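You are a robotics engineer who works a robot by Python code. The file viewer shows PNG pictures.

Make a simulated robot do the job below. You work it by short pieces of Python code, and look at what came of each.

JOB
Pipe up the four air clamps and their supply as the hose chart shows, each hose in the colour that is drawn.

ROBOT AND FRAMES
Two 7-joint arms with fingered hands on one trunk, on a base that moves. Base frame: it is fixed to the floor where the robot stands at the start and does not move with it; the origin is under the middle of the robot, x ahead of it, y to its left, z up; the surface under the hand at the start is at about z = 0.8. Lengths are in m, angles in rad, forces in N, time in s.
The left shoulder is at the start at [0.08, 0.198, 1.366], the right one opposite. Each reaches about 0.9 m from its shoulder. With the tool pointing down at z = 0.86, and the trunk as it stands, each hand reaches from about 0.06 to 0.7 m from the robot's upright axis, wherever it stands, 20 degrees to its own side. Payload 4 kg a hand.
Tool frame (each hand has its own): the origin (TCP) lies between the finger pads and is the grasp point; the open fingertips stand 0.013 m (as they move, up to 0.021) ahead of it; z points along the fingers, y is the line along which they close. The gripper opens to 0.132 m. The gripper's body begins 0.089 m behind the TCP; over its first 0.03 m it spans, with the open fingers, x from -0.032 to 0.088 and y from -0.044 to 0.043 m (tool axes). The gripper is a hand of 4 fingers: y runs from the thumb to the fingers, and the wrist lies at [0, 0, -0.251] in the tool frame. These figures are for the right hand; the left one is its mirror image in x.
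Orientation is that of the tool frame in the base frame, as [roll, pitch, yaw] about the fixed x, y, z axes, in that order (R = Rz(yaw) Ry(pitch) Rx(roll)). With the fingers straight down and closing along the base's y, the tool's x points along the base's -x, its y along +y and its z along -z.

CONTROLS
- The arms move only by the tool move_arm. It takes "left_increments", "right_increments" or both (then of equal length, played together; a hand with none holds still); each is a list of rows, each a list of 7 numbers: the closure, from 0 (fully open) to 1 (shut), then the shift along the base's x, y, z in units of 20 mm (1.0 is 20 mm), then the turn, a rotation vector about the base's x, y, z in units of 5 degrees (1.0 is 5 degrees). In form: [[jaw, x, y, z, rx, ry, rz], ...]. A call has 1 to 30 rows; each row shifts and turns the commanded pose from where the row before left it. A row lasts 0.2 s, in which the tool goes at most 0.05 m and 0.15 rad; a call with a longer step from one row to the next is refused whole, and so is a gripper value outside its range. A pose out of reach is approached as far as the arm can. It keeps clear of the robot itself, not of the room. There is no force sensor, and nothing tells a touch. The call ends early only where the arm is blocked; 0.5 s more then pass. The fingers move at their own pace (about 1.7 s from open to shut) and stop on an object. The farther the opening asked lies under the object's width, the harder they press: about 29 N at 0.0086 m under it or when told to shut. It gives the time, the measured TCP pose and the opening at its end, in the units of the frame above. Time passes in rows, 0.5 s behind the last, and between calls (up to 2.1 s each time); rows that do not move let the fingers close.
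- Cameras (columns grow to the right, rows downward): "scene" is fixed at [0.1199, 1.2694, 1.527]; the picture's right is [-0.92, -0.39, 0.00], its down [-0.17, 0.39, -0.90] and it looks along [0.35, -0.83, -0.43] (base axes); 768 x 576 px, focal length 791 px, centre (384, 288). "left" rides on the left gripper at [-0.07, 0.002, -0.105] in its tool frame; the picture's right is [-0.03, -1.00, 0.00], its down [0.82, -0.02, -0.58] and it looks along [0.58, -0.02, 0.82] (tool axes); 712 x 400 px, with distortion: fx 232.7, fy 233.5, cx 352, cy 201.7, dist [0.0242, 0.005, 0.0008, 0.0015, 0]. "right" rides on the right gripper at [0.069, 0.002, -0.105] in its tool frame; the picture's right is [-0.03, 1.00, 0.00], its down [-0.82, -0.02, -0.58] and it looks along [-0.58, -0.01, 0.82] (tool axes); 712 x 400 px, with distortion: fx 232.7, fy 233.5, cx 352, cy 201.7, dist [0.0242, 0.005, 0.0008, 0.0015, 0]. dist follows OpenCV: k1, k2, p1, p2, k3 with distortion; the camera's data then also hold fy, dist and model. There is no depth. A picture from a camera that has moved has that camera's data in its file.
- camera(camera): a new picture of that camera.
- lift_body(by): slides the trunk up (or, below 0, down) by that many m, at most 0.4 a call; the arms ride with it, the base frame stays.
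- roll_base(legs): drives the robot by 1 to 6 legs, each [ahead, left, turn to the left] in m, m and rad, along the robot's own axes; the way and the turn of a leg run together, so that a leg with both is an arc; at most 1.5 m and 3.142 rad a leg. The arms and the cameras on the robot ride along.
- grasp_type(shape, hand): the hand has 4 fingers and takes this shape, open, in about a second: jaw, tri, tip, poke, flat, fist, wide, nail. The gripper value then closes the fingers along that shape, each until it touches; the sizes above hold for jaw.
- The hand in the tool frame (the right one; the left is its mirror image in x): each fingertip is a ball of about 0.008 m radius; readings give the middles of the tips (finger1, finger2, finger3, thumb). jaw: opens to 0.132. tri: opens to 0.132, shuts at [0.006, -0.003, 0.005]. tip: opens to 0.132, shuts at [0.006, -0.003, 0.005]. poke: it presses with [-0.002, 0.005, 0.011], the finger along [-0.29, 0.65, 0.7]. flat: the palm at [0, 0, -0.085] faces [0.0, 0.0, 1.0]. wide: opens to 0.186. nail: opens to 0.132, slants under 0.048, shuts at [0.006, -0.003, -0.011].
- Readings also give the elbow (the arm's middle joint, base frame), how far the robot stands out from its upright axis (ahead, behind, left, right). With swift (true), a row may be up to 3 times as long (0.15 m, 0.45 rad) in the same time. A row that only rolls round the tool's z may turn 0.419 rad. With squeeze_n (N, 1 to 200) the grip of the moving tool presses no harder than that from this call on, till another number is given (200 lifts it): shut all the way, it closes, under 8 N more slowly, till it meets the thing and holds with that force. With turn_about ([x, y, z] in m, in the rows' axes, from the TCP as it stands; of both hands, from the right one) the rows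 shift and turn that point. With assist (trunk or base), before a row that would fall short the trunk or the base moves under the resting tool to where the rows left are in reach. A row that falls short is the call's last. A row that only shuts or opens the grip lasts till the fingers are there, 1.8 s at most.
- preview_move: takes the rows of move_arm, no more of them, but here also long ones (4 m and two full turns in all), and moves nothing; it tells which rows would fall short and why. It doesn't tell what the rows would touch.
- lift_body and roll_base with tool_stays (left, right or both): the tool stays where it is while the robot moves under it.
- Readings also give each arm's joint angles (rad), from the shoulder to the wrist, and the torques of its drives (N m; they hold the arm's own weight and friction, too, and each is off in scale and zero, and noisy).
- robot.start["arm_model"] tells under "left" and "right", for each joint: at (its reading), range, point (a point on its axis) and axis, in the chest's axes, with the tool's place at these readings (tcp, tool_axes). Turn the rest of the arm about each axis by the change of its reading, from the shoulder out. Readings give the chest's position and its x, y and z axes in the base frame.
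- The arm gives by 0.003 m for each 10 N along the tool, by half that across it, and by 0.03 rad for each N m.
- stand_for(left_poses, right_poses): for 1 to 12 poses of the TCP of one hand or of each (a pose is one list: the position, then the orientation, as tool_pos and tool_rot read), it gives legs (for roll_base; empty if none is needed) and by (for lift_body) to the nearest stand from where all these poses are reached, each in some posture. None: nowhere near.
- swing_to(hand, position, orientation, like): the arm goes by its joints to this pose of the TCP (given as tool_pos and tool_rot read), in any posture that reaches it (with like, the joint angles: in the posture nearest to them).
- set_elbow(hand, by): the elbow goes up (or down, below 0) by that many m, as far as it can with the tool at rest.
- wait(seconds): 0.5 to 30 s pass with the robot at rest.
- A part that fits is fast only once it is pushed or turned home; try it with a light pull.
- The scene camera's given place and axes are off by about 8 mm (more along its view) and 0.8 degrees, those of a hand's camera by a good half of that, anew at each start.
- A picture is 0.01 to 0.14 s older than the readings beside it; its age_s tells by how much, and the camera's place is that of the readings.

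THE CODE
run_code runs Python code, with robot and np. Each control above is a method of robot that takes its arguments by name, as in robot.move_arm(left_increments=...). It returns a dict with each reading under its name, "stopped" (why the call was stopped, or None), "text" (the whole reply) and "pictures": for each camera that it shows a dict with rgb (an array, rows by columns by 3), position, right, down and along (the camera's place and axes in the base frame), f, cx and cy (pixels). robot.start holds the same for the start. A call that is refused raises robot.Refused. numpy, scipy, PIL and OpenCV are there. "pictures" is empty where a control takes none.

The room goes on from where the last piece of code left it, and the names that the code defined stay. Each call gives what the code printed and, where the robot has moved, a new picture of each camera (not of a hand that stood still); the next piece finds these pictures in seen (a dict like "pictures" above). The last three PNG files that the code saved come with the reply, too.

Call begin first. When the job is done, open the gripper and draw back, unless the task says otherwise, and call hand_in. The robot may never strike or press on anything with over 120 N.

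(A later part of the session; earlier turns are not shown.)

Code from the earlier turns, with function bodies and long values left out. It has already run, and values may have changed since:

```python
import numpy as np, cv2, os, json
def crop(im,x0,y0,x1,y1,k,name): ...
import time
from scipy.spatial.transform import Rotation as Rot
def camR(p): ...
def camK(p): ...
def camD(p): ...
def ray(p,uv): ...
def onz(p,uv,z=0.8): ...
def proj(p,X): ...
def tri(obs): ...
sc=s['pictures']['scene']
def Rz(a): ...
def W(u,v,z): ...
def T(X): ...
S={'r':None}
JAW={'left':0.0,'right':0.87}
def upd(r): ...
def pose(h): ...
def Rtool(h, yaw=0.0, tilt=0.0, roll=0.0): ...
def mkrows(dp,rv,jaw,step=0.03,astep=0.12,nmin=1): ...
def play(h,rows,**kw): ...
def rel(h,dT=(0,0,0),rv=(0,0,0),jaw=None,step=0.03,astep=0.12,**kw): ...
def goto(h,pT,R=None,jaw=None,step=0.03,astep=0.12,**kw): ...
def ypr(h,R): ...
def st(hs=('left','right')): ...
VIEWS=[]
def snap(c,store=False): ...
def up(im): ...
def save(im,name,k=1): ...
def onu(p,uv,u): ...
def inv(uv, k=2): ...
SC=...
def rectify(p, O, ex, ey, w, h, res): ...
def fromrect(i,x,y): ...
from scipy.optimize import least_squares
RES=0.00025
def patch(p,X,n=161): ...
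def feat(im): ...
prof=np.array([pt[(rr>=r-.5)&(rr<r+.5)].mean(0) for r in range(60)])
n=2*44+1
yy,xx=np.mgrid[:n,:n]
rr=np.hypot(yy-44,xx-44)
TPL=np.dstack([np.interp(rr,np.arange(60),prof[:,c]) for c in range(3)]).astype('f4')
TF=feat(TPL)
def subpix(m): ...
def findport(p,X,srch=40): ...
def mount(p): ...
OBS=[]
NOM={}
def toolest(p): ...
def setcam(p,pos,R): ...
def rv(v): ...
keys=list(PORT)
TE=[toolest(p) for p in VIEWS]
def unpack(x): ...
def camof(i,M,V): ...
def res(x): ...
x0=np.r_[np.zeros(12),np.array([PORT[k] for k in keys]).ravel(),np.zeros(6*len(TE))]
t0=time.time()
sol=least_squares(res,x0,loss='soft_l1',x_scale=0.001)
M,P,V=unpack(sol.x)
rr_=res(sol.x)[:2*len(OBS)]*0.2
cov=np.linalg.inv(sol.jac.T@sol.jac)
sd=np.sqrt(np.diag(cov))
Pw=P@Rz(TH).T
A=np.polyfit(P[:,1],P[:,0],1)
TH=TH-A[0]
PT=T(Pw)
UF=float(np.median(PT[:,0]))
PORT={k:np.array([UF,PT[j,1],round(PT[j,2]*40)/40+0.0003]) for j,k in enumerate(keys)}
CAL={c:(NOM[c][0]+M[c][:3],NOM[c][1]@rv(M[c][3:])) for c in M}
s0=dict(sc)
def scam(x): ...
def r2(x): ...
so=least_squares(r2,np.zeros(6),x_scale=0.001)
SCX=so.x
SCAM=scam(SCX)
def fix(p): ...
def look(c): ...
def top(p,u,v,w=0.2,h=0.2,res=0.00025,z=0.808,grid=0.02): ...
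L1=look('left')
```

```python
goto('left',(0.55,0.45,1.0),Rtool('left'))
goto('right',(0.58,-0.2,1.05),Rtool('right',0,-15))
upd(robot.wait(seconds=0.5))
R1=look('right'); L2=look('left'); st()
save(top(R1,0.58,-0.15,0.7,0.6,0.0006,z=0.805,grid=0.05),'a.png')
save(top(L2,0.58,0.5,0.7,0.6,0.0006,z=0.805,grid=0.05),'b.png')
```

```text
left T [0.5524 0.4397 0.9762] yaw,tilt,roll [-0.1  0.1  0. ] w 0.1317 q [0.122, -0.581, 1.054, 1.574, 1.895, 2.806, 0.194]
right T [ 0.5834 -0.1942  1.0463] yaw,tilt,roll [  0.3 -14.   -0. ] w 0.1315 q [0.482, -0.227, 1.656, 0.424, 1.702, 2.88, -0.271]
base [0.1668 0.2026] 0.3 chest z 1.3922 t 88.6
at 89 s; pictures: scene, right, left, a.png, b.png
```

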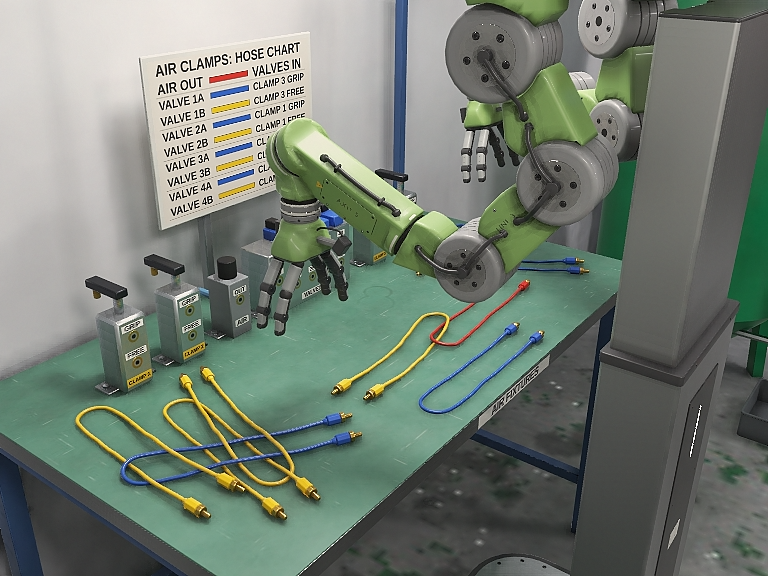

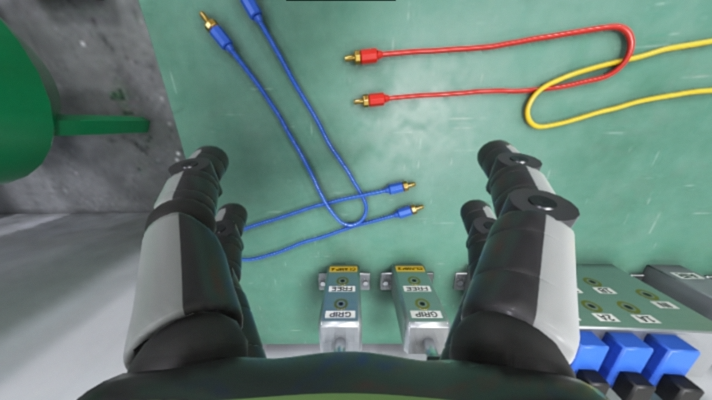

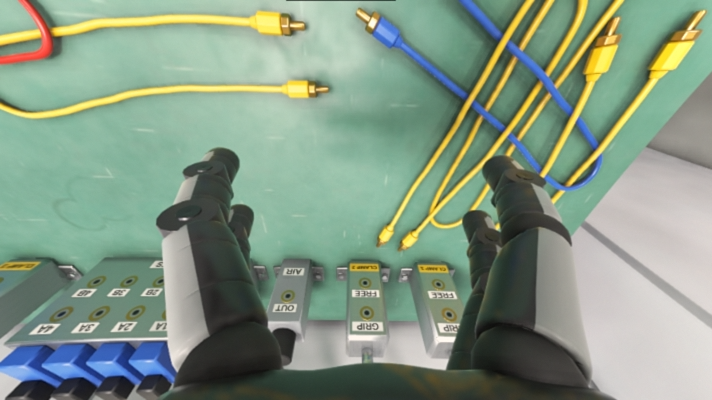

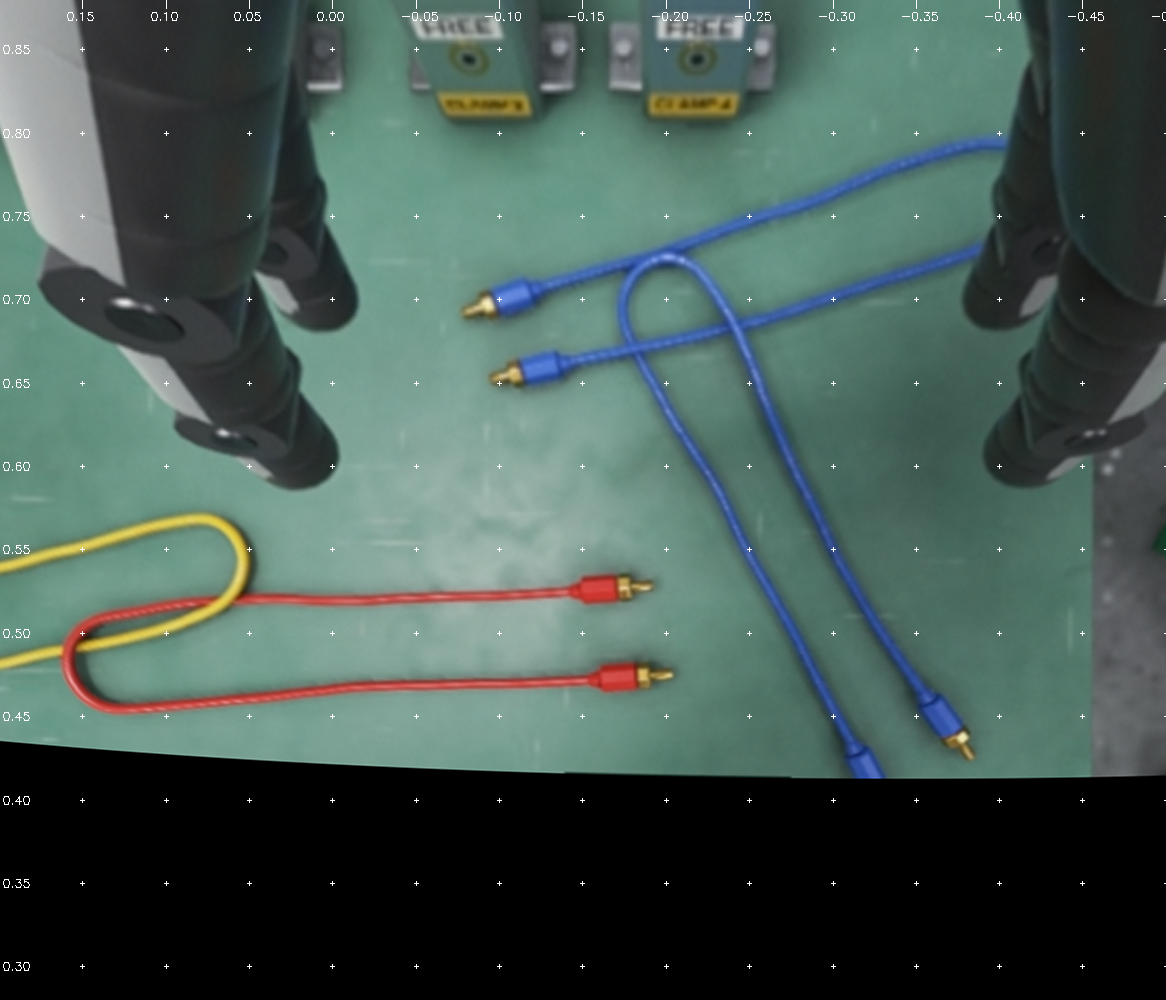

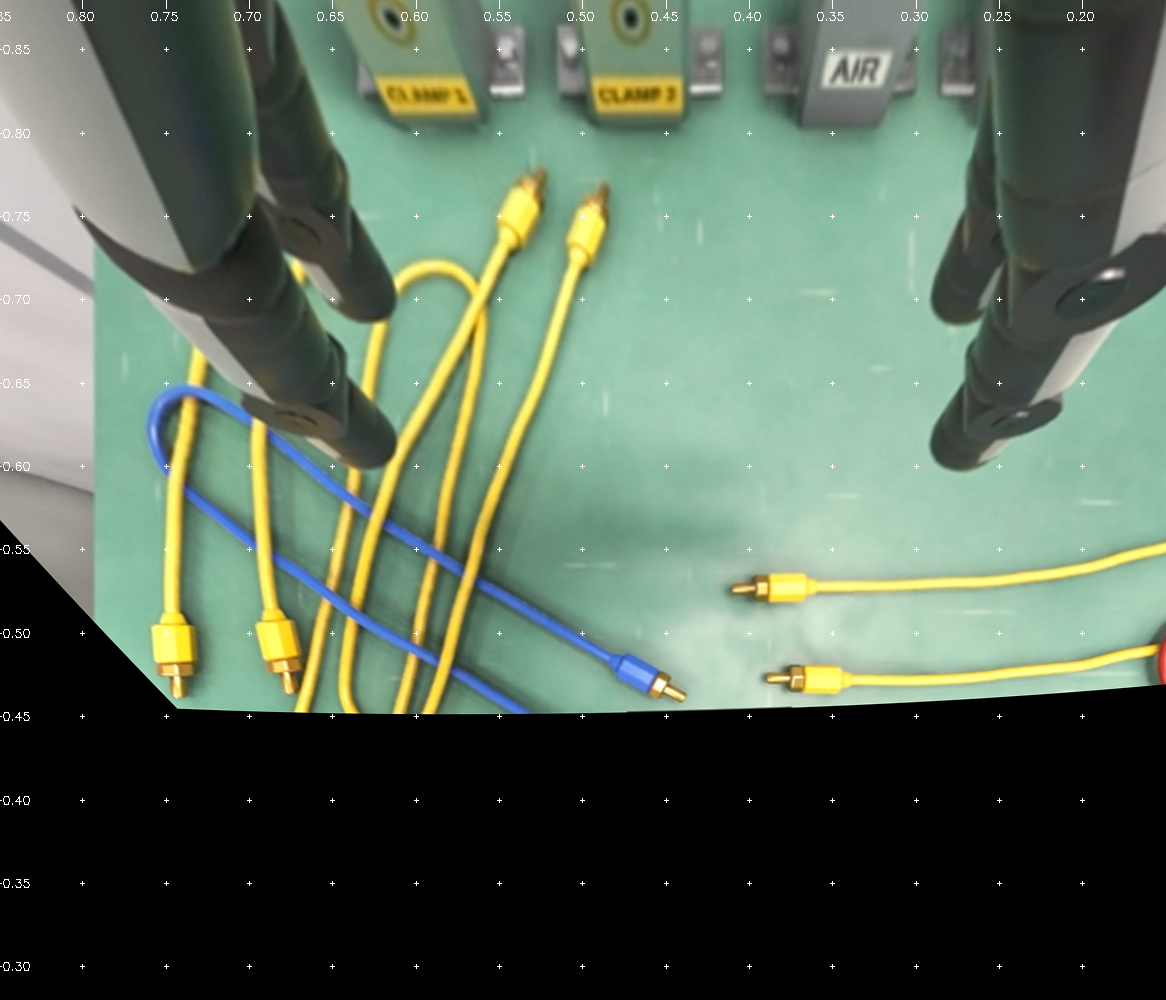

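```python
from scipy.optimize import minimize
from scipy.ndimage import map_coordinates, gaussian_filter
def goto(h,pT,R=None,jaw=None,step=0.03,astep=0.12,**kw):
    p,Rc=pose(h)
    rv_=np.zeros(3) if R is None else Rot.from_matrix(R@Rc.T).as_rotvec()
    r=play(h,mkrows(W(*pT)-p,rv_,JAW[h] if jaw is None else jaw,step,astep),**kw)
    p,Rc=pose(h); e=np.linalg.norm(W(*pT)-p); ea=0 if R is None else np.linalg.norm(Rot.from_matrix(R@Rc.T).as_rotvec())
    if e>0.007 or ea>0.03:
        print('SHORT',h,round(e,4),round(ea,3),[l for l in r['text'].split('\n') if not l.startswith(('left_','right_','time','chest','trunk t','robot x','stands'))]); return False
    return True
def preview(h,wps):
    p,Rc=pose(h); rows=[]
    for pT,R in wps:
        rows+=mkrows(W(*pT)-p,Rot.from_matrix(R@Rc.T).as_rotvec(),JAW[h],0.15,0.4); p=W(*pT); Rc=R
    r=robot.preview_move(**{h+'_increments':rows}); print(len(rows),r['text'])
def dirv(yaw,pitch=0.): 
    y,p_=np.radians([yaw,pitch]); return np.array([np.cos(y)*np.cos(p_),np.sin(y)*np.cos(p_),np.sin(p_)])
RT,RN,RB=0.0034,0.0083,0.0084
def contour(p,C,d,parts=('tip','nut','body','cone')):
    # silhouette points (table frame), outward normals, part id
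    o=T(p['position']); w=o-C; w-=d*(w@d); dist=np.linalg.norm(w); w/=dist; s=np.cross(d,w); out=[]
    vd=(o-C)/np.linalg.norm(o-C); back=vd@d<0   # camera behind the plug's front
    def sides(s0,s1,r0,r1,n,k):
        for t in np.linspace(0,1,n):
            r=r0+(r1-r0)*t; c=r/dist
            for sg in (1,-1):
                nn=sg*s*np.sqrt(1-c*c)+w*c; out.append((C+d*(s0+(s1-s0)*t)+nn*r,nn,k))
    def arc(s0,r,side,nd,n,k,amax=60):
        for a in np.radians(np.linspace(-amax,amax,n)):
            nn=side*w*np.cos(a)+s*np.sin(a); out.append((C+d*s0+nn*r,nd*d,k))
    hid=max(0,-(vd@d)/np.sqrt(1-(vd@d)**2))*(RN-RT)
    if 'tip' in parts:
        sides(min(0.002+hid,0.008),0.011,RT,RT,8,0); arc(0.0128,RT-0.0005,1 if back else -1,1,9,0,50)
    if 'nut' in parts: sides(-0.0065,-0.0015,RN,RN,3,0)
    if 'body' in parts: sides(-0.030,-0.0095,RB,RB,8,1)
    if 'cone' in parts: sides(-0.045,-0.040,0.003,0.003,3,1)
    return np.array([x[0] for x in out]),np.array([x[1] for x in out]),np.array([x[2] for x in out])
def Fimg(p,sig):
    key='F%g'%sig
    if key not in p:
        f=p['rgb'].astype(float); p[key]=gaussian_filter((f[...,0]+f[...,1])/2-f[...,2],sig)
    return p[key]
def escore(p,C,d,col,parts,sig=0.5,off=1.0):
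    X,N,k=contour(p,C,d,parts); Rw=Rz(TH).T
    uv=proj(p,np.r_[X,X+N*1e-4]@Rw); a=uv[:len(X)]; n=uv[len(X):]-a; n/=np.linalg.norm(n,axis=1)[:,None]+1e-12
    F=Fimg(p,sig); g=lambda q: map_coordinates(F,[q[:,1],q[:,0]],order=1,mode='nearest')
    con=np.where(k==0,70.,{'y':170.,'b':-130.,'r':90.}[col])
    return np.mean((g(a-n*off)-g(a+n*off))/con)
def drawplug(p,C,d,k=8,half=45,rot=True):
    c=proj(p,W(*(C-0.012*d))); x0,y0=int(c[0])-half,int(c[1])-half
    Mx=np.array([[k,0,-x0*k+(k-1)/2],[0,k,-y0*k+(k-1)/2]],float)
    im=cv2.warpAffine(p['rgb'],Mx,(2*half*k,2*half*k),flags=cv2.INTER_CUBIC)
    X,N,kk=contour(p,C,d); uv=proj(p,X@Rz(TH).T)@Mx[:,:2].T+Mx[:,2]
    for q in uv: cv2.circle(im,(int(round(q[0])),int(round(q[1]))),2,(255,0,255),-1)
    return up(im) if rot and p['cam']!='scene' else im
def fit_table(p,u,v,yaw,col,z=0.8083,rng=0.008):
    parts=('tip','nut','body','cone'); best=[]
    for du in np.arange(-rng,rng+1e-6,0.002):
        for dv in np.arange(-rng,rng+1e-6,0.002):
            for dy in (-8,0,8):
                best.append((escore(p,np.array([u+du,v+dv,z]),dirv(yaw+dy),col,parts,1.2,2.0),du*1000,dv*1000,dy))
    best.sort(reverse=True); x=np.array(best[0][1:])
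    for sig,off in [(1.0,1.5),(0.5,1.0)]:
        r=minimize(lambda x:-escore(p,np.array([u+x[0]/1000,v+x[1]/1000,z]),dirv(yaw+x[2]),col,parts,sig,off),x,method='Nelder-Mead',options=dict(initial_simplex=np.r_[[x],x+np.diag([1,1,3.])],xatol=0.03,fatol=1e-4)); x=r.x
    return np.array([u+x[0]/1000,v+x[1]/1000,z]),yaw+x[2],-r.fun
t0=time.time()
C,yw,s_=fit_table(L1,0.526,0.399,91,'y'); print(C,yw,s_,time.time()-t0)
C2,yw2,s_=fit_table(L2,0.526,0.399,91,'y'); print(C2,yw2,s_)
C3,yw3,s_=fit_table(R1,0.655,-0.107,100,'b'); print(C3,yw3,s_)
save(np.hstack([drawplug(L1,C,dirv(yw),5,55),drawplug(L2,C2,dirv(yw2),5,55),drawplug(R1,C3,dirv(yw3),5,55)]),'a.png')
goto('left',(0.55,0.66,0.95),Rtool('left'))
preview('right',[((0.55,0.1,0.9),Rtool('right',45)),((0.526,0.36,0.88),Rtool('right',91)),((0.526,0.36,0.8145),Rtool('right',91)),((0.526,0.36,0.9),Rtool('right',91)),((0.68,-0.095,0.9),Rtool('right',0)),((0.77,-0.095,0.855),Rtool('right',0))])
```

```text
[0.526  0.3988 0.8083] 91.30546874123841 0.5083276840411071 0.4922163486480713
[0.5263 0.3977 0.8083] 91.62250270492548 0.5101470142086763
[ 0.6541 -0.1077  0.8083] 102.5503115169472 0.40223105729788605
13 every row is in reach
right fingertips at the last pose, as now bent (base frame): [[0.723, -0.215, 0.849], [0.757, -0.224, 0.849], [0.72, -0.367, 0.849], [0.685, -0.358, 0.848]]
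at 91 s; pictures: scene, left, a.png
```

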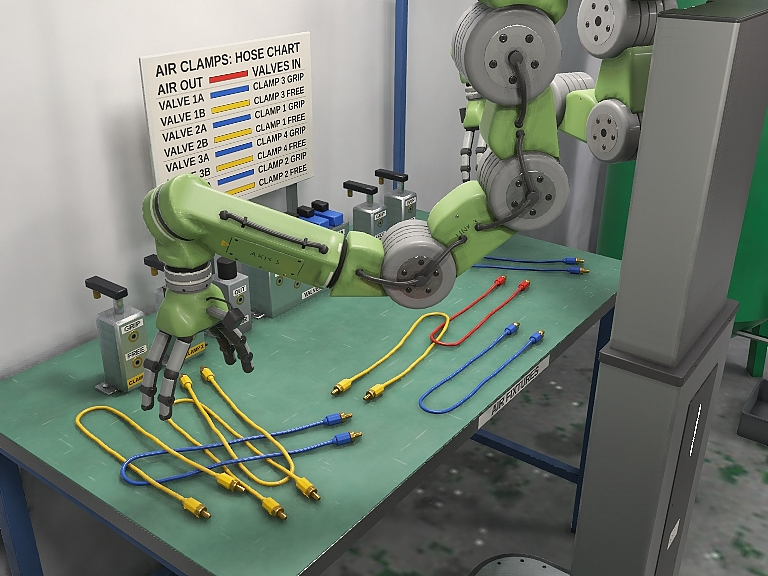

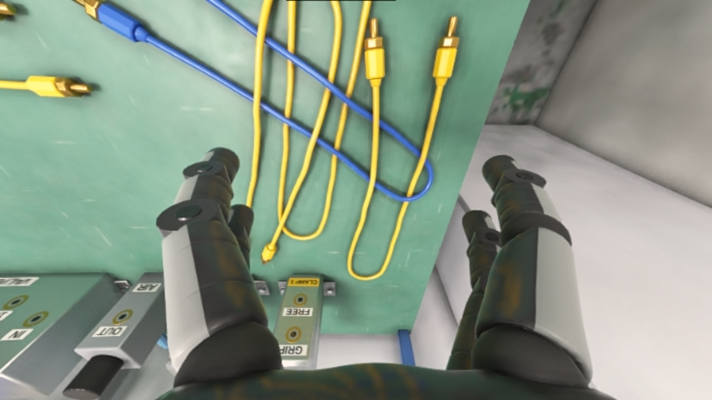

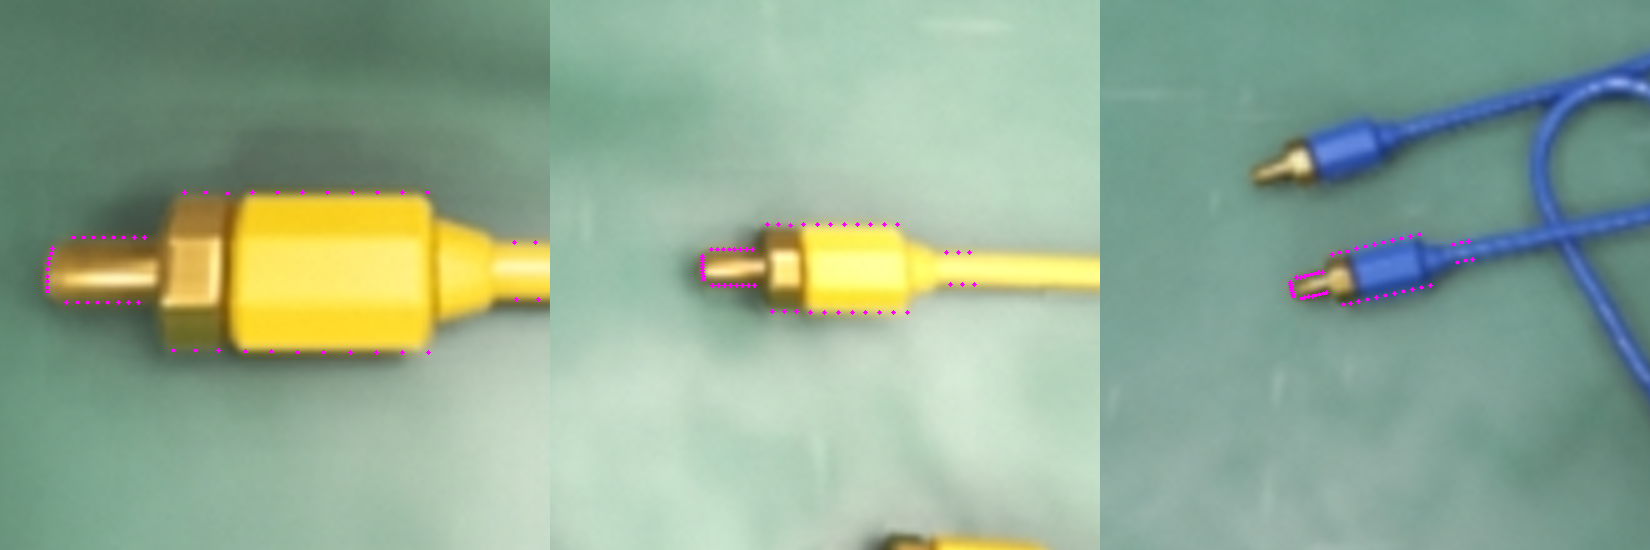

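```python
DG=0.040  # nut front to TCP
def hover(h,C,yaw,z=0.85,jaw=0.72):
    P_=C-DG*dirv(yaw); return goto(h,(P_[0],P_[1],z),Rtool(h,yaw),jaw=jaw)
goto('right',(0.55,0.1,0.93),Rtool('right',45),jaw=0.72)
hover('right',C,yw,0.85)
upd(robot.wait(seconds=0.5))
R2=look('right'); st(); print(S['r']['right_elbow'],S['r']['right_fingertips'])
Cg,yg,s_=fit_table(R2,C[0],C[1],yw,'y'); print(Cg,yg,s_)
save(drawplug(R2,Cg,dirv(yg),7,65),'a.png')
```

```text
left T [0.5491 0.6617 0.9457] yaw,tilt,roll [-0.1  0.1 -0.1] w 0.1317 q [0.707, -0.206, 0.892, 1.279, 2.1, 2.574, -0.188]
right T [0.5274 0.3613 0.8485] yaw,tilt,roll [91.5  0.1  0. ] w 0.037 q [-0.904, 0.026, 0.667, 0.956, 2.47, 2.019, 0.215]
base [0.1668 0.2026] 0.3 chest z 1.3864 t 97.7
[0.3578, 0.0245, 1.1112] [[0.0174, 0.0265, 0.0049], [-0.0176, 0.0262, 0.0057], [-0.0179, -0.0261, 0.004], [0.0179, -0.027, 0.0056]]
[0.5256 0.3964 0.8083] 91.26159750500754 0.4214231682883923
at 98 s; pictures: scene, right, a.png
```

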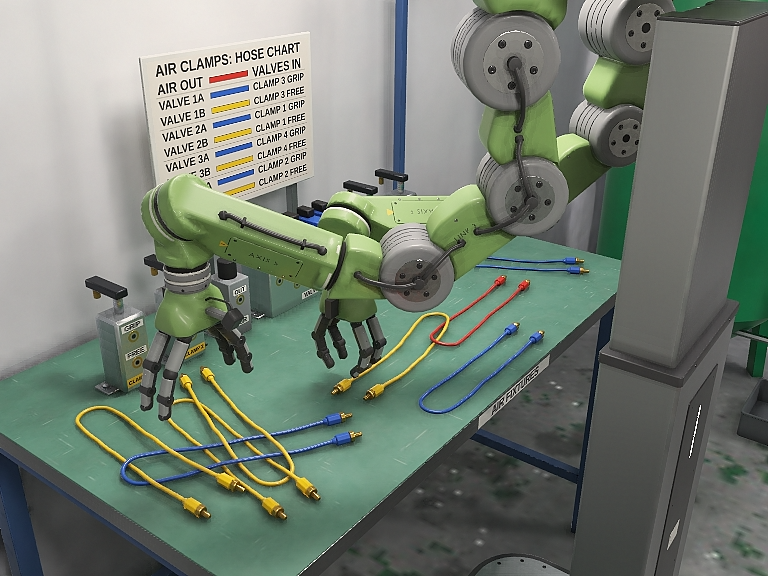

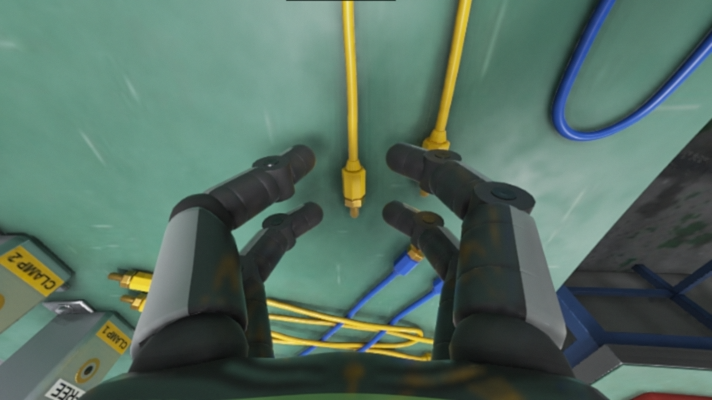

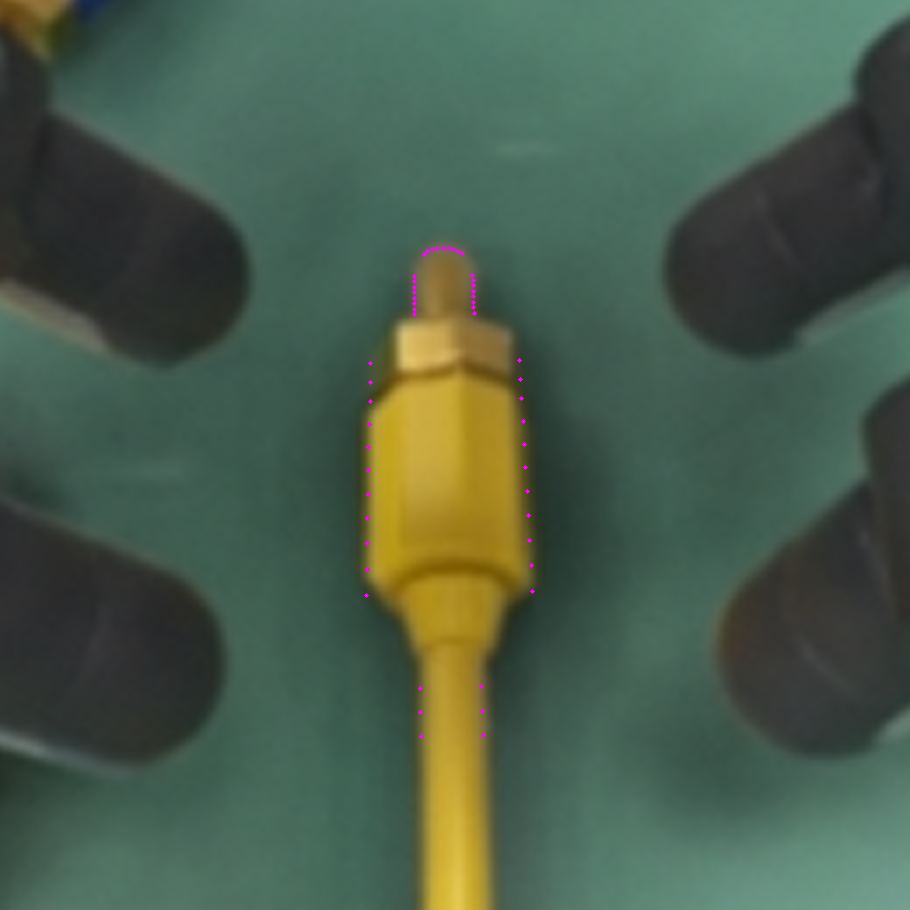

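```python
def fit_multi(views,C0,yaw0,pitch0,col,parts=('tip','nut','body','cone'),fixpitch=False):
    x=np.zeros(5); pl=parts if isinstance(parts,list) else [parts]*len(views)
    for sig,off in [(1.2,2.0),(0.8,1.3),(0.5,1.0),(0.5,1.0)]:
        f=lambda x:-sum(escore(p,C0+x[:3]/1000,dirv(yaw0+x[3],pitch0+(0 if fixpitch else x[4])),col,pp,sig,off) for p,pp in zip(views,pl))
        r=minimize(f,x,method='Nelder-Mead',options=dict(initial_simplex=np.r_[[x],x+np.diag([1,1,1,2,2.])],xatol=0.03,fatol=1e-4)); x=r.x
    return C0+x[:3]/1000,yaw0+x[3],pitch0+(0 if fixpitch else x[4]),-r.fun/len(views)
print(fit_multi([L1,L2,R2],C,yw,0,'y'))
print(fit_multi([L1,R2],C,yw,0,'y',fixpitch=True))
L3=look('left')
print(fit_multi([L3,R2],C,yw,0,'y',fixpitch=True))
print(fit_multi([L3,L1],C,yw,0,'y',fixpitch=True))
print(T(R2['tp']),T(R2['tcp']))
```

```text
(array([0.5262, 0.3986, 0.8072]), np.float64(90.77050458145509), np.float64(-3.1128749232777952), np.float64(0.4515599013134155))
(array([0.5261, 0.3993, 0.8061]), np.float64(91.39103295343298), 0, np.float64(0.433567378972727))
(array([0.5258, 0.3963, 0.8085]), np.float64(90.96824447836526), 0, np.float64(0.4003165933133914))
(array([0.5256, 0.3982, 0.81  ]), np.float64(91.29862071175376), 0, np.float64(0.433195230979642))
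[0.528  0.3614 0.8485] [0.5274 0.3613 0.8485]
at 98 s; pictures: none, as the robot has not moved
```

```python
def cur(h):
    p=look(h); return T(p['tp']),p['R'],p
def corr(h,pT,R,step=0.01):
    q,Rc,_=cur(h); dp=W(*(np.array(pT)-q)); r_=Rot.from_matrix(R@Rc.T).as_rotvec()
    play(h,mkrows(dp,r_,JAW[h],step,0.1)); return cur(h)
Cg=np.array([0.526,0.3978,0.8078]); yg=91.2
G=Cg-DG*dirv(yg)
q,Rc,p=corr('right',(G[0],G[1],0.822),Rtool('right',yg)); print(q,G)
q,Rc,p=corr('right',(G[0],G[1],0.818),Rtool('right',yg)); print(q)
for i in range(4):
    rel('right',(0,0,-0.002)); q,Rc,p=cur('right'); print(q,ypr('right',Rc),S['r']['right_joint torques'],S['r']['right_fingertips'])
save(drawplug(p,Cg,dirv(yg),7,65),'a.png')
```

```text
[0.5267 0.3571 0.8237] [0.5268 0.3578 0.8078]
[0.5272 0.3576 0.8164]
[0.527  0.3566 0.8169] [90.8911 -0.4032 -0.1459] [-0.95, 10.78, 11.15, 6.74, 0.01, -0.15, 0.01] [[0.0174, 0.0265, 0.0049], [-0.0176, 0.0262, 0.0057], [-0.0179, -0.0261, 0.004], [0.0179, -0.027, 0.0056]]
[0.5268 0.3565 0.8151] [90.9676 -0.406  -0.2503] [-1.22, 10.03, 10.71, 6.07, 0.04, 0.06, 0.03] [[0.0174, 0.0265, 0.0049], [-0.0176, 0.0262, 0.0057], [-0.0179, -0.0261, 0.004], [0.0179, -0.027, 0.0056]]
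[0.5268 0.3567 0.8149] [90.9968 -0.35   -0.3258] [-0.99, 10.38, 9.5, 5.5, 0.22, -0.2, 0.04] [[0.0174, 0.0265, 0.0049], [-0.0176, 0.0262, 0.0057], [-0.0179, -0.0261, 0.004], [0.0179, -0.027, 0.0056]]
[0.5277 0.3577 0.8145] [91.0198 -0.2392 -0.3151] [-1.0, 9.09, 8.01, 4.26, 0.29, -0.43, 0.06] [[0.0174, 0.0265, 0.0049], [-0.0176, 0.0262, 0.0057], [-0.0179, -0.0261, 0.004], [0.0179, -0.027, 0.0056]]
at 101 s; pictures: scene, right, a.png
```

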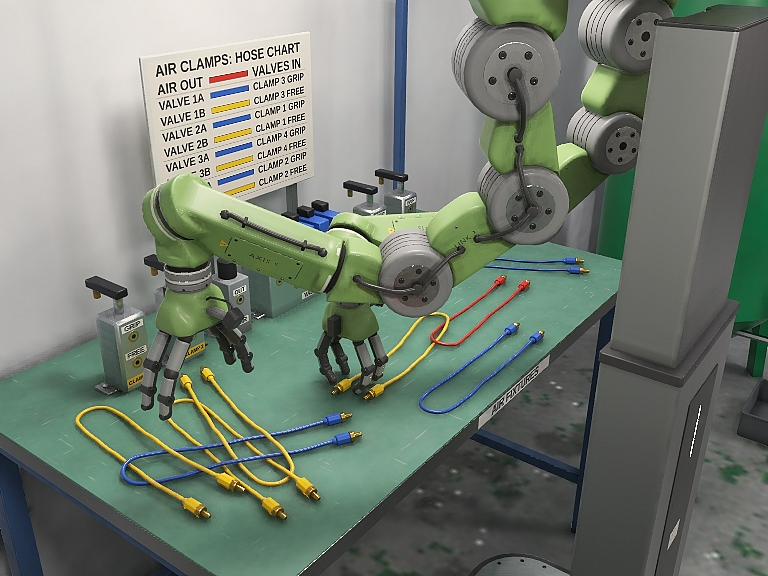

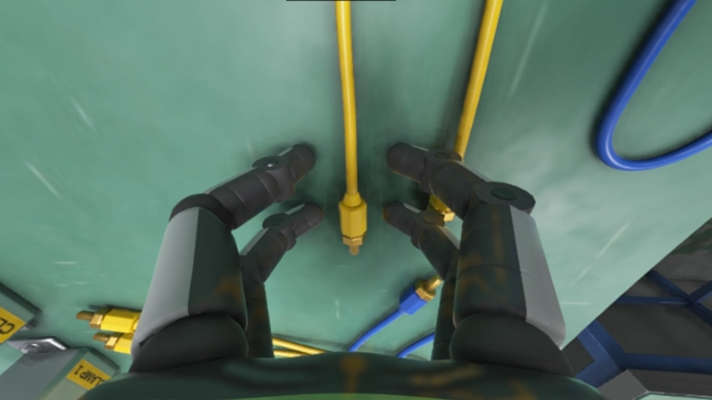

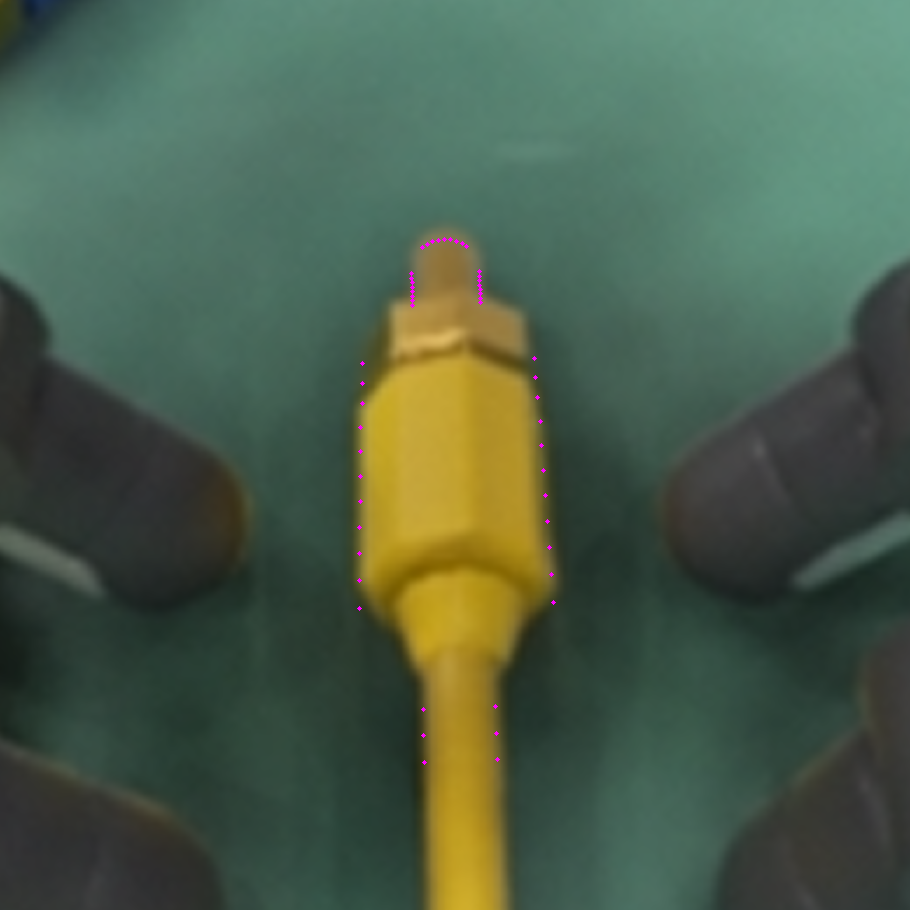

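```python
rel('right',(0,0,0.005)); q,Rc,p=cur('right'); print(q,S['r']['right_joint torques'])
rel('right',jaw=0.86); rel('right',jaw=1.0); upd(robot.wait(seconds=0.5))
q,Rc,pa=cur('right'); print(q,S['r']['right_gripper_width'],S['r']['right_fingertips'],S['r']['right_joint torques'])
rel('right',(0,0,0.04),step=0.008); upd(robot.wait(seconds=0.5))
q,Rc,pb=cur('right'); print(q,S['r']['right_gripper_width'],S['r']['right_fingertips'])
def hcrop(p,k=5): return up(cv2.resize(p['rgb'][120:290,290:420],None,fx=k,fy=k,interpolation=cv2.INTER_CUBIC))
save(np.hstack([hcrop(pa),hcrop(pb)]),'a.png')
```

```text
[0.5272 0.356  0.8153] [-0.36, 11.16, 10.71, 6.15, -0.13, -0.03, -0.04]
[0.5272 0.3559 0.8153] 0.0006 [[0.0179, 0.0086, 0.005], [-0.0179, 0.0129, 0.0051], [-0.0178, -0.0112, 0.0033], [0.0176, -0.0079, 0.0062]] [-0.7, 10.82, 11.1, 6.43, -0.03, -0.12, 0.01]
[0.5269 0.3564 0.8555] 0.0006 [[0.0179, 0.0086, 0.005], [-0.0179, 0.0129, 0.0051], [-0.0178, -0.0112, 0.0033], [0.0176, -0.0079, 0.0062]]
at 107 s; pictures: scene, right, a.png
```

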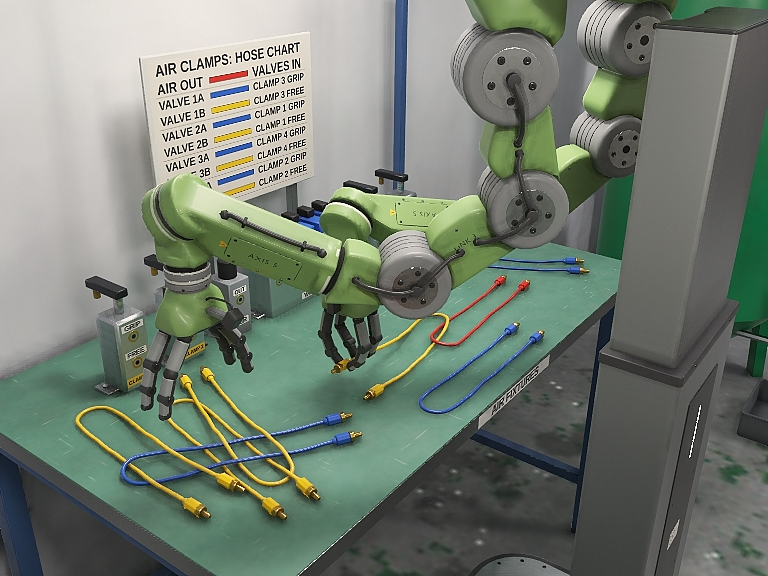

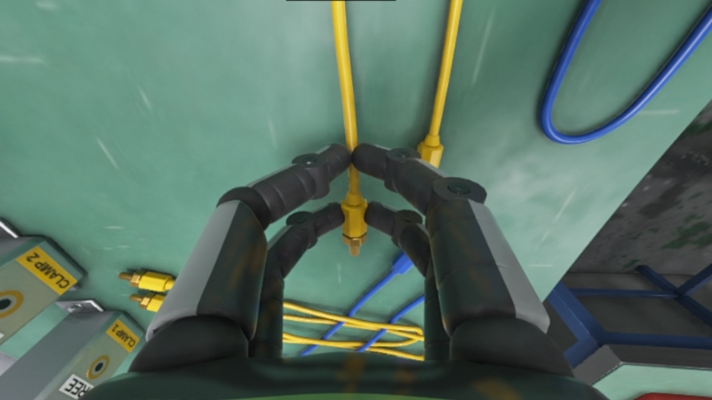

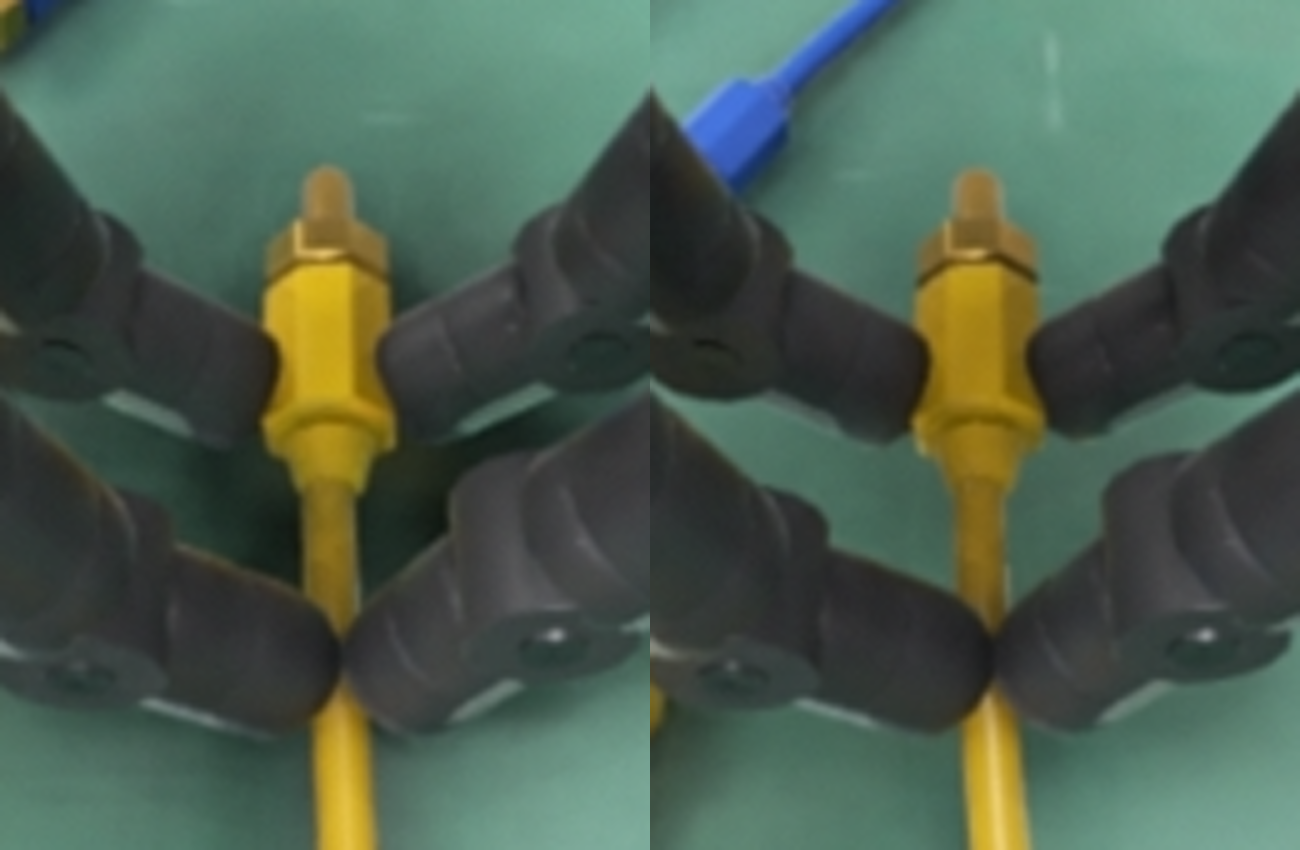

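```python
def totool(p,C,d): return p['R'].T@(W(*C)-p['tp']), p['R'].T@W(*d)
def fromtool(p,c,d): return T(p['tp']+p['R']@c), T(p['R']@d)
def yp(d): return np.degrees(np.arctan2(d[1],d[0])),np.degrees(np.arcsin(d[2]))
Ca,ya,s_=fit_table(pa,Cg[0],Cg[1],yg,'y',z=0.8078,rng=0.002); print(Ca,ya,s_,totool(pa,Ca,dirv(ya)))
HOLD={'right':totool(pa,Ca,dirv(ya))}
goto('right',(0.60,0.33,0.91),Rtool('right',70))
goto('right',(0.67,0.22,0.95),Rtool('right',35))
goto('right',(0.67,0.10,0.93),Rtool('right',0))
preview('left',[((0.6,0.45,0.96),Rtool('left',-45,10)),((0.69,0.25,0.93),Rtool('left',-90,30))])
st()
```

```text
[0.5253 0.3993 0.8078] 90.02068456354374 0.3762240859295628 (array([-0.0435,  0.0012,  0.0072]), array([-0.9998, -0.0171, -0.0084]))
6 every row is in reach
left fingertips at the last pose, as now bent (base frame): [[0.664, 0.095, 0.919], [0.656, 0.064, 0.937], [0.799, 0.027, 0.937], [0.807, 0.058, 0.919]]
left T [0.5491 0.6608 0.9462] yaw,tilt,roll [-0.1  0.1 -0.1] w 0.1317 q [0.709, -0.218, 0.956, 1.264, 2.026, 2.662, -0.264]
right T [0.6686 0.0979 0.9307] yaw,tilt,roll [ 0.2 -0.2 -0.1] w 0.0006 q [-0.211, -0.065, 0.801, 1.222, 2.101, 2.567, 0.749]
base [0.1668 0.2026] 0.3 chest z 1.3699 t 111.6
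at 112 s; pictures: scene, right
```

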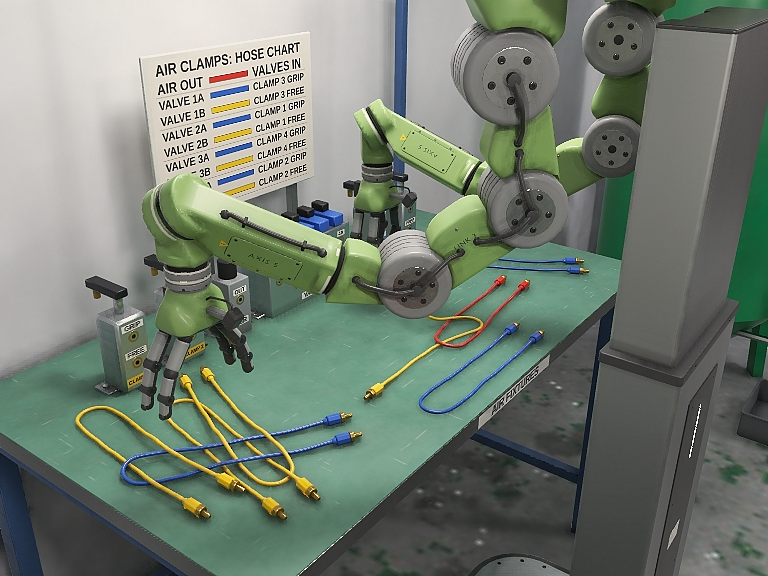

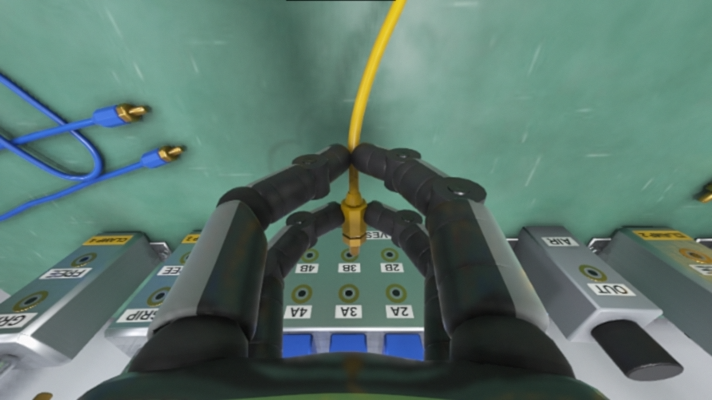

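```python
goto('left',(0.6,0.45,0.96),Rtool('left',-45,10))
goto('left',(0.69,0.24,0.93),Rtool('left',-90,30))
upd(robot.wait(seconds=0.5)); st()
pr=look('right'); pl=look('left')
C0,d0=fromtool(pr,*HOLD['right']); print(C0,yp(d0))
Cf,yf,pf,s_=fit_multi([pr,pl],C0,*yp(d0),'y',parts=[('tip','nut','cone'),('tip','nut')]); print(Cf,yf,pf,s_,totool(pr,Cf,dirv(yf,pf)))
save(np.hstack([drawplug(pr,Cf,dirv(yf,pf),7,55),drawplug(pl,Cf,dirv(yf,pf),7,55)]),'a.png')
```

```text
left T [0.6889 0.2431 0.9275] yaw,tilt,roll [-89.7  30.1  -0.1] w 0.1317 q [-0.082, 0.035, 0.625, 1.232, 2.861, 2.271, -0.592]
right T [0.6683 0.0971 0.9314] yaw,tilt,roll [ 0.3 -0.2 -0.1] w 0.0006 q [-0.211, -0.066, 0.817, 1.222, 2.072, 2.602, 0.717]
base [0.1668 0.2026] 0.3 chest z 1.3617 t 116.5
[0.7123 0.0989 0.9238] (np.float64(-0.6794864780201006), np.float64(0.2708535005147354))
[0.7103 0.0991 0.926 ] 0.08456045213533547 6.010131370724029 0.4332594290038293 (array([-0.0415,  0.0014,  0.0049]), array([-0.9941, -0.0041, -0.1084]))
at 116 s; pictures: scene, left, a.png
```

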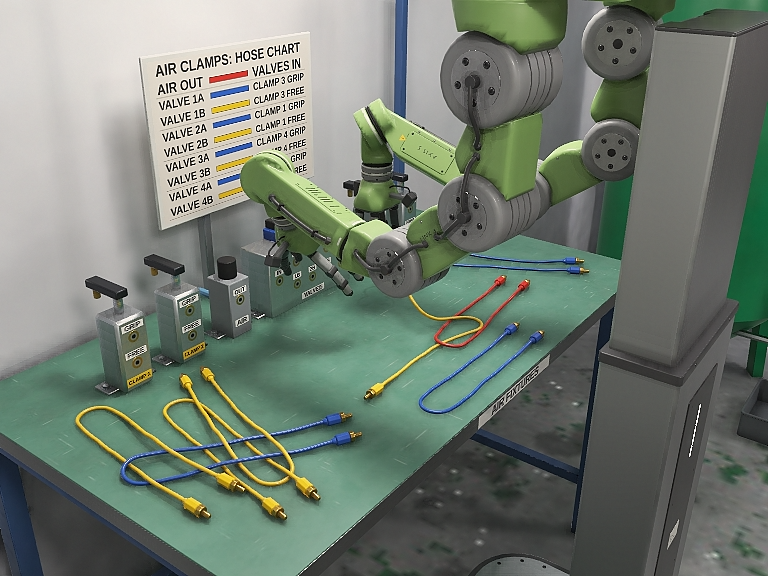

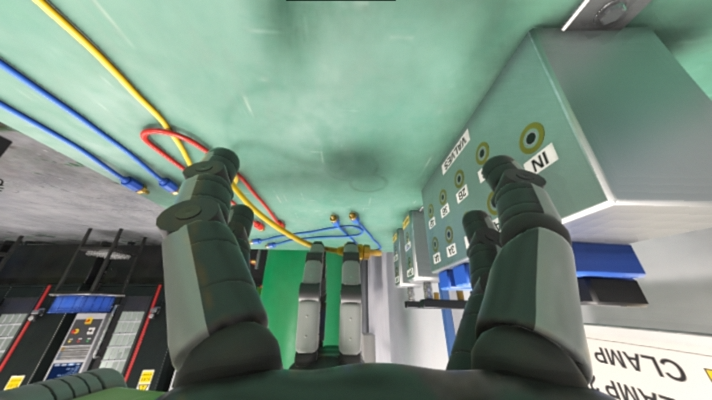

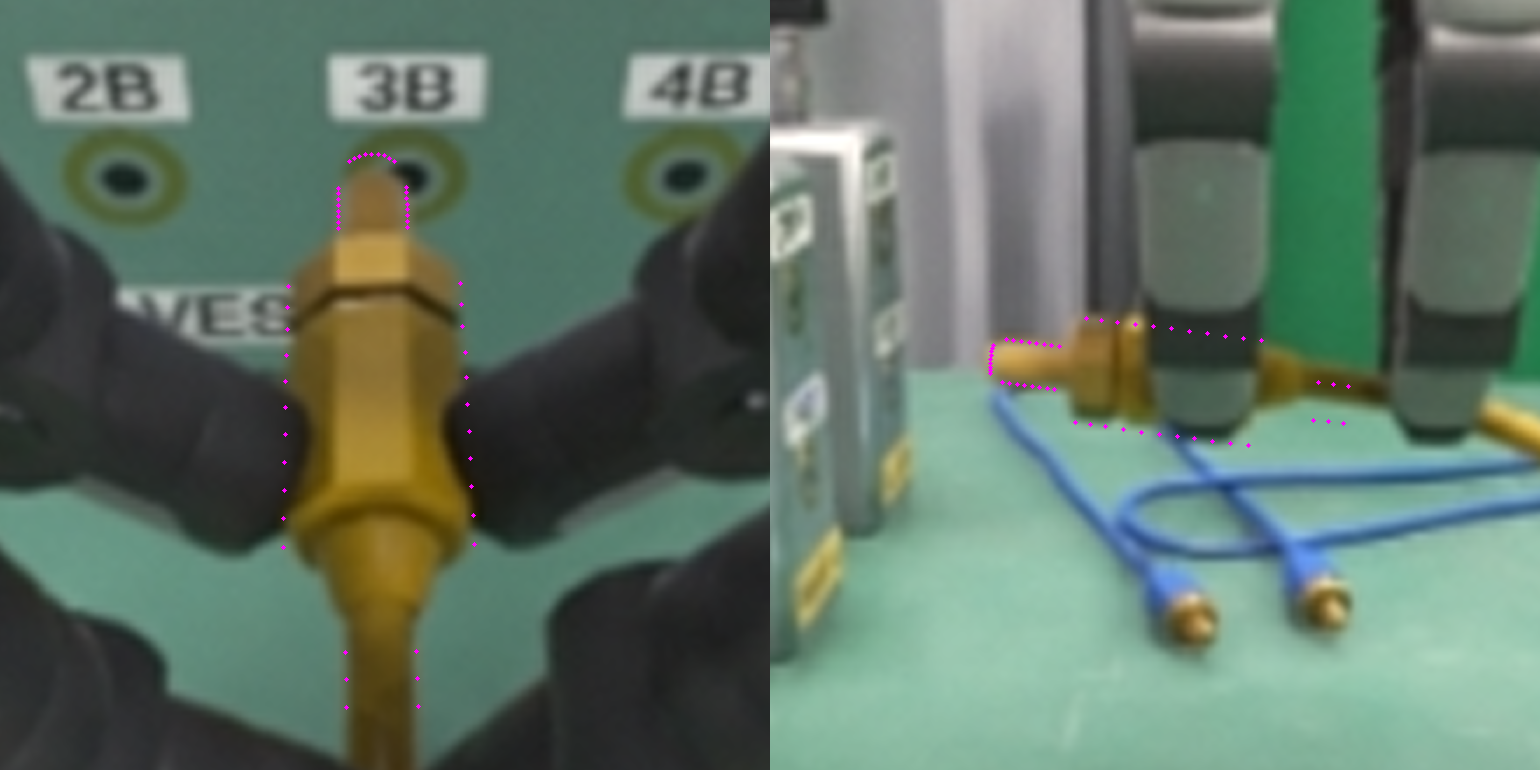

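```python
def contour(p,C,d,parts=('tip','nut','body','cone'),RH=0.0083):
    o=T(p['position']); w=o-C; w-=d*(w@d); dist=np.linalg.norm(w); w/=dist; s=np.cross(d,w); Xs=[];Ns=[];Ks=[]
    vd=(o-C)/np.linalg.norm(o-C); back=vd@d<0
    def sides(s0,s1,r0,r1,n,k):
        t=np.linspace(0,1,n)[:,None]; r=r0+(r1-r0)*t; c=r/dist
        for sg in (1,-1):
            nn=sg*s*np.sqrt(1-c*c)+w*c; Xs.append(C+d*(s0+(s1-s0)*t)+nn*r); Ns.append(nn); Ks.append([k]*n)
    hid=max(0,-(vd@d)/np.sqrt(1-(vd@d)**2))*0.003
    if 'tip' in parts:
        sides(min(0.002+hid,0.007),0.0105,RT,RT,7,0)
        a=np.radians(np.linspace(-40,40,7))[:,None]; nn=(1 if back else -1)*w*np.cos(a)+s*np.sin(a)
        Xs.append(C+d*0.013+nn*0.0022); Ns.append(np.tile(d,(7,1))); Ks.append([0]*7)
    if 'nut' in parts: sides(-0.0065,-0.0015,RH,RH,3,2)
    if 'body' in parts: sides(-0.030,-0.0095,RH,RH,8,3)
    if 'bodyf' in parts: sides(-0.013,-0.0095,RH,RH,3,3)
    if 'cone' in parts: sides(-0.0365,-0.033,0.0041,0.0050,5,1)
    if 'hose' in parts: sides(-0.045,-0.040,0.003,0.003,4,1)
    return np.vstack(Xs),np.vstack(Ns),np.concatenate(Ks)
def escore(p,C,d,col,parts,sig=0.5,off=1.0):
    X,N,k=contour(p,C,d,parts); Rw=Rz(TH).T; n0=len(X); hx=k>=2
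    X=np.vstack([X]+[X[hx]+N[hx]*dr for dr in (-0.0008,-0.0004,0.0004)]); N=np.vstack([N]+[N[hx]]*3); k=np.concatenate([k]+[k[hx]]*3)
    uv=proj(p,np.r_[X,X+N*1e-4]@Rw); a=uv[:len(X)]; n=uv[len(X):]-a; n/=np.linalg.norm(n,axis=1)[:,None]+1e-12
    F=Fimg(p,sig); g=lambda q: map_coordinates(F,[q[:,1],q[:,0]],order=1,mode='nearest')
    con=np.where(k%2==0,70.,{'y':140.,'b':-110.,'r':80.}[col]); e=(g(a-n*off)-g(a+n*off))/con
    tot=e[:n0][~hx].sum()
    if hx.any(): tot+=max(e[:n0][hx].sum(),e[n0:].reshape(3,-1).sum(1).max())
    return tot/n0
OWN=('tip','nut','bodyf','hose'); SIDE=('tip','nut','cone')
Cf,yf,pf,s_=fit_multi([pr,pl],Cf,yf,2,'y',parts=[OWN,SIDE]); print(Cf,yf,pf,s_,totool(pr,Cf,dirv(yf,pf)))
HOLD['right']=totool(pr,Cf,dirv(yf,pf))
save(np.hstack([drawplug(pr,Cf,dirv(yf,pf),7,55),drawplug(pl,Cf,dirv(yf,pf),7,55)]),'a.png')
def toolfor(h,Ct,yaw=0.,pitch=0.):
    c,d=HOLD[h]; R0=Rtool(h,yaw); a=R0@d; b=W(*dirv(yaw,pitch)); ax=np.cross(a,b); R=rv(ax/ (np.linalg.norm(ax)+1e-12)*np.arctan2(np.linalg.norm(ax),a@b))@R0
    return T(W(*Ct)-R@c),R
def front(k,gap): return PORT[k]-np.array([0.013+gap,0,0])   # nut front for a tip gap
pT,R=toolfor('right',front('C3F',0.03)); print(pT,ypr('right',R))
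goto('right',(0.69,-0.095,0.90),R); goto('right',pT,R)
preview('left',[((0.66,0.06,0.88),Rtool('left',-70,25))])
```

```text
[0.7102 0.0991 0.9263] -0.20131029482165808 1.4905860238433029 0.4027482874196059 (array([-0.0414,  0.0013,  0.0047]), array([-0.9995, -0.0088, -0.0297]))
[ 0.7214 -0.0966  0.8562] [ 0.5062 -1.7021  0.0075]
2 every row is in reach
left fingertips at the last pose, as now bent (base frame): [[0.578, -0.104, 0.868], [0.581, -0.137, 0.883], [0.729, -0.124, 0.884], [0.726, -0.091, 0.869]]
at 120 s; pictures: scene, right, a.png
```

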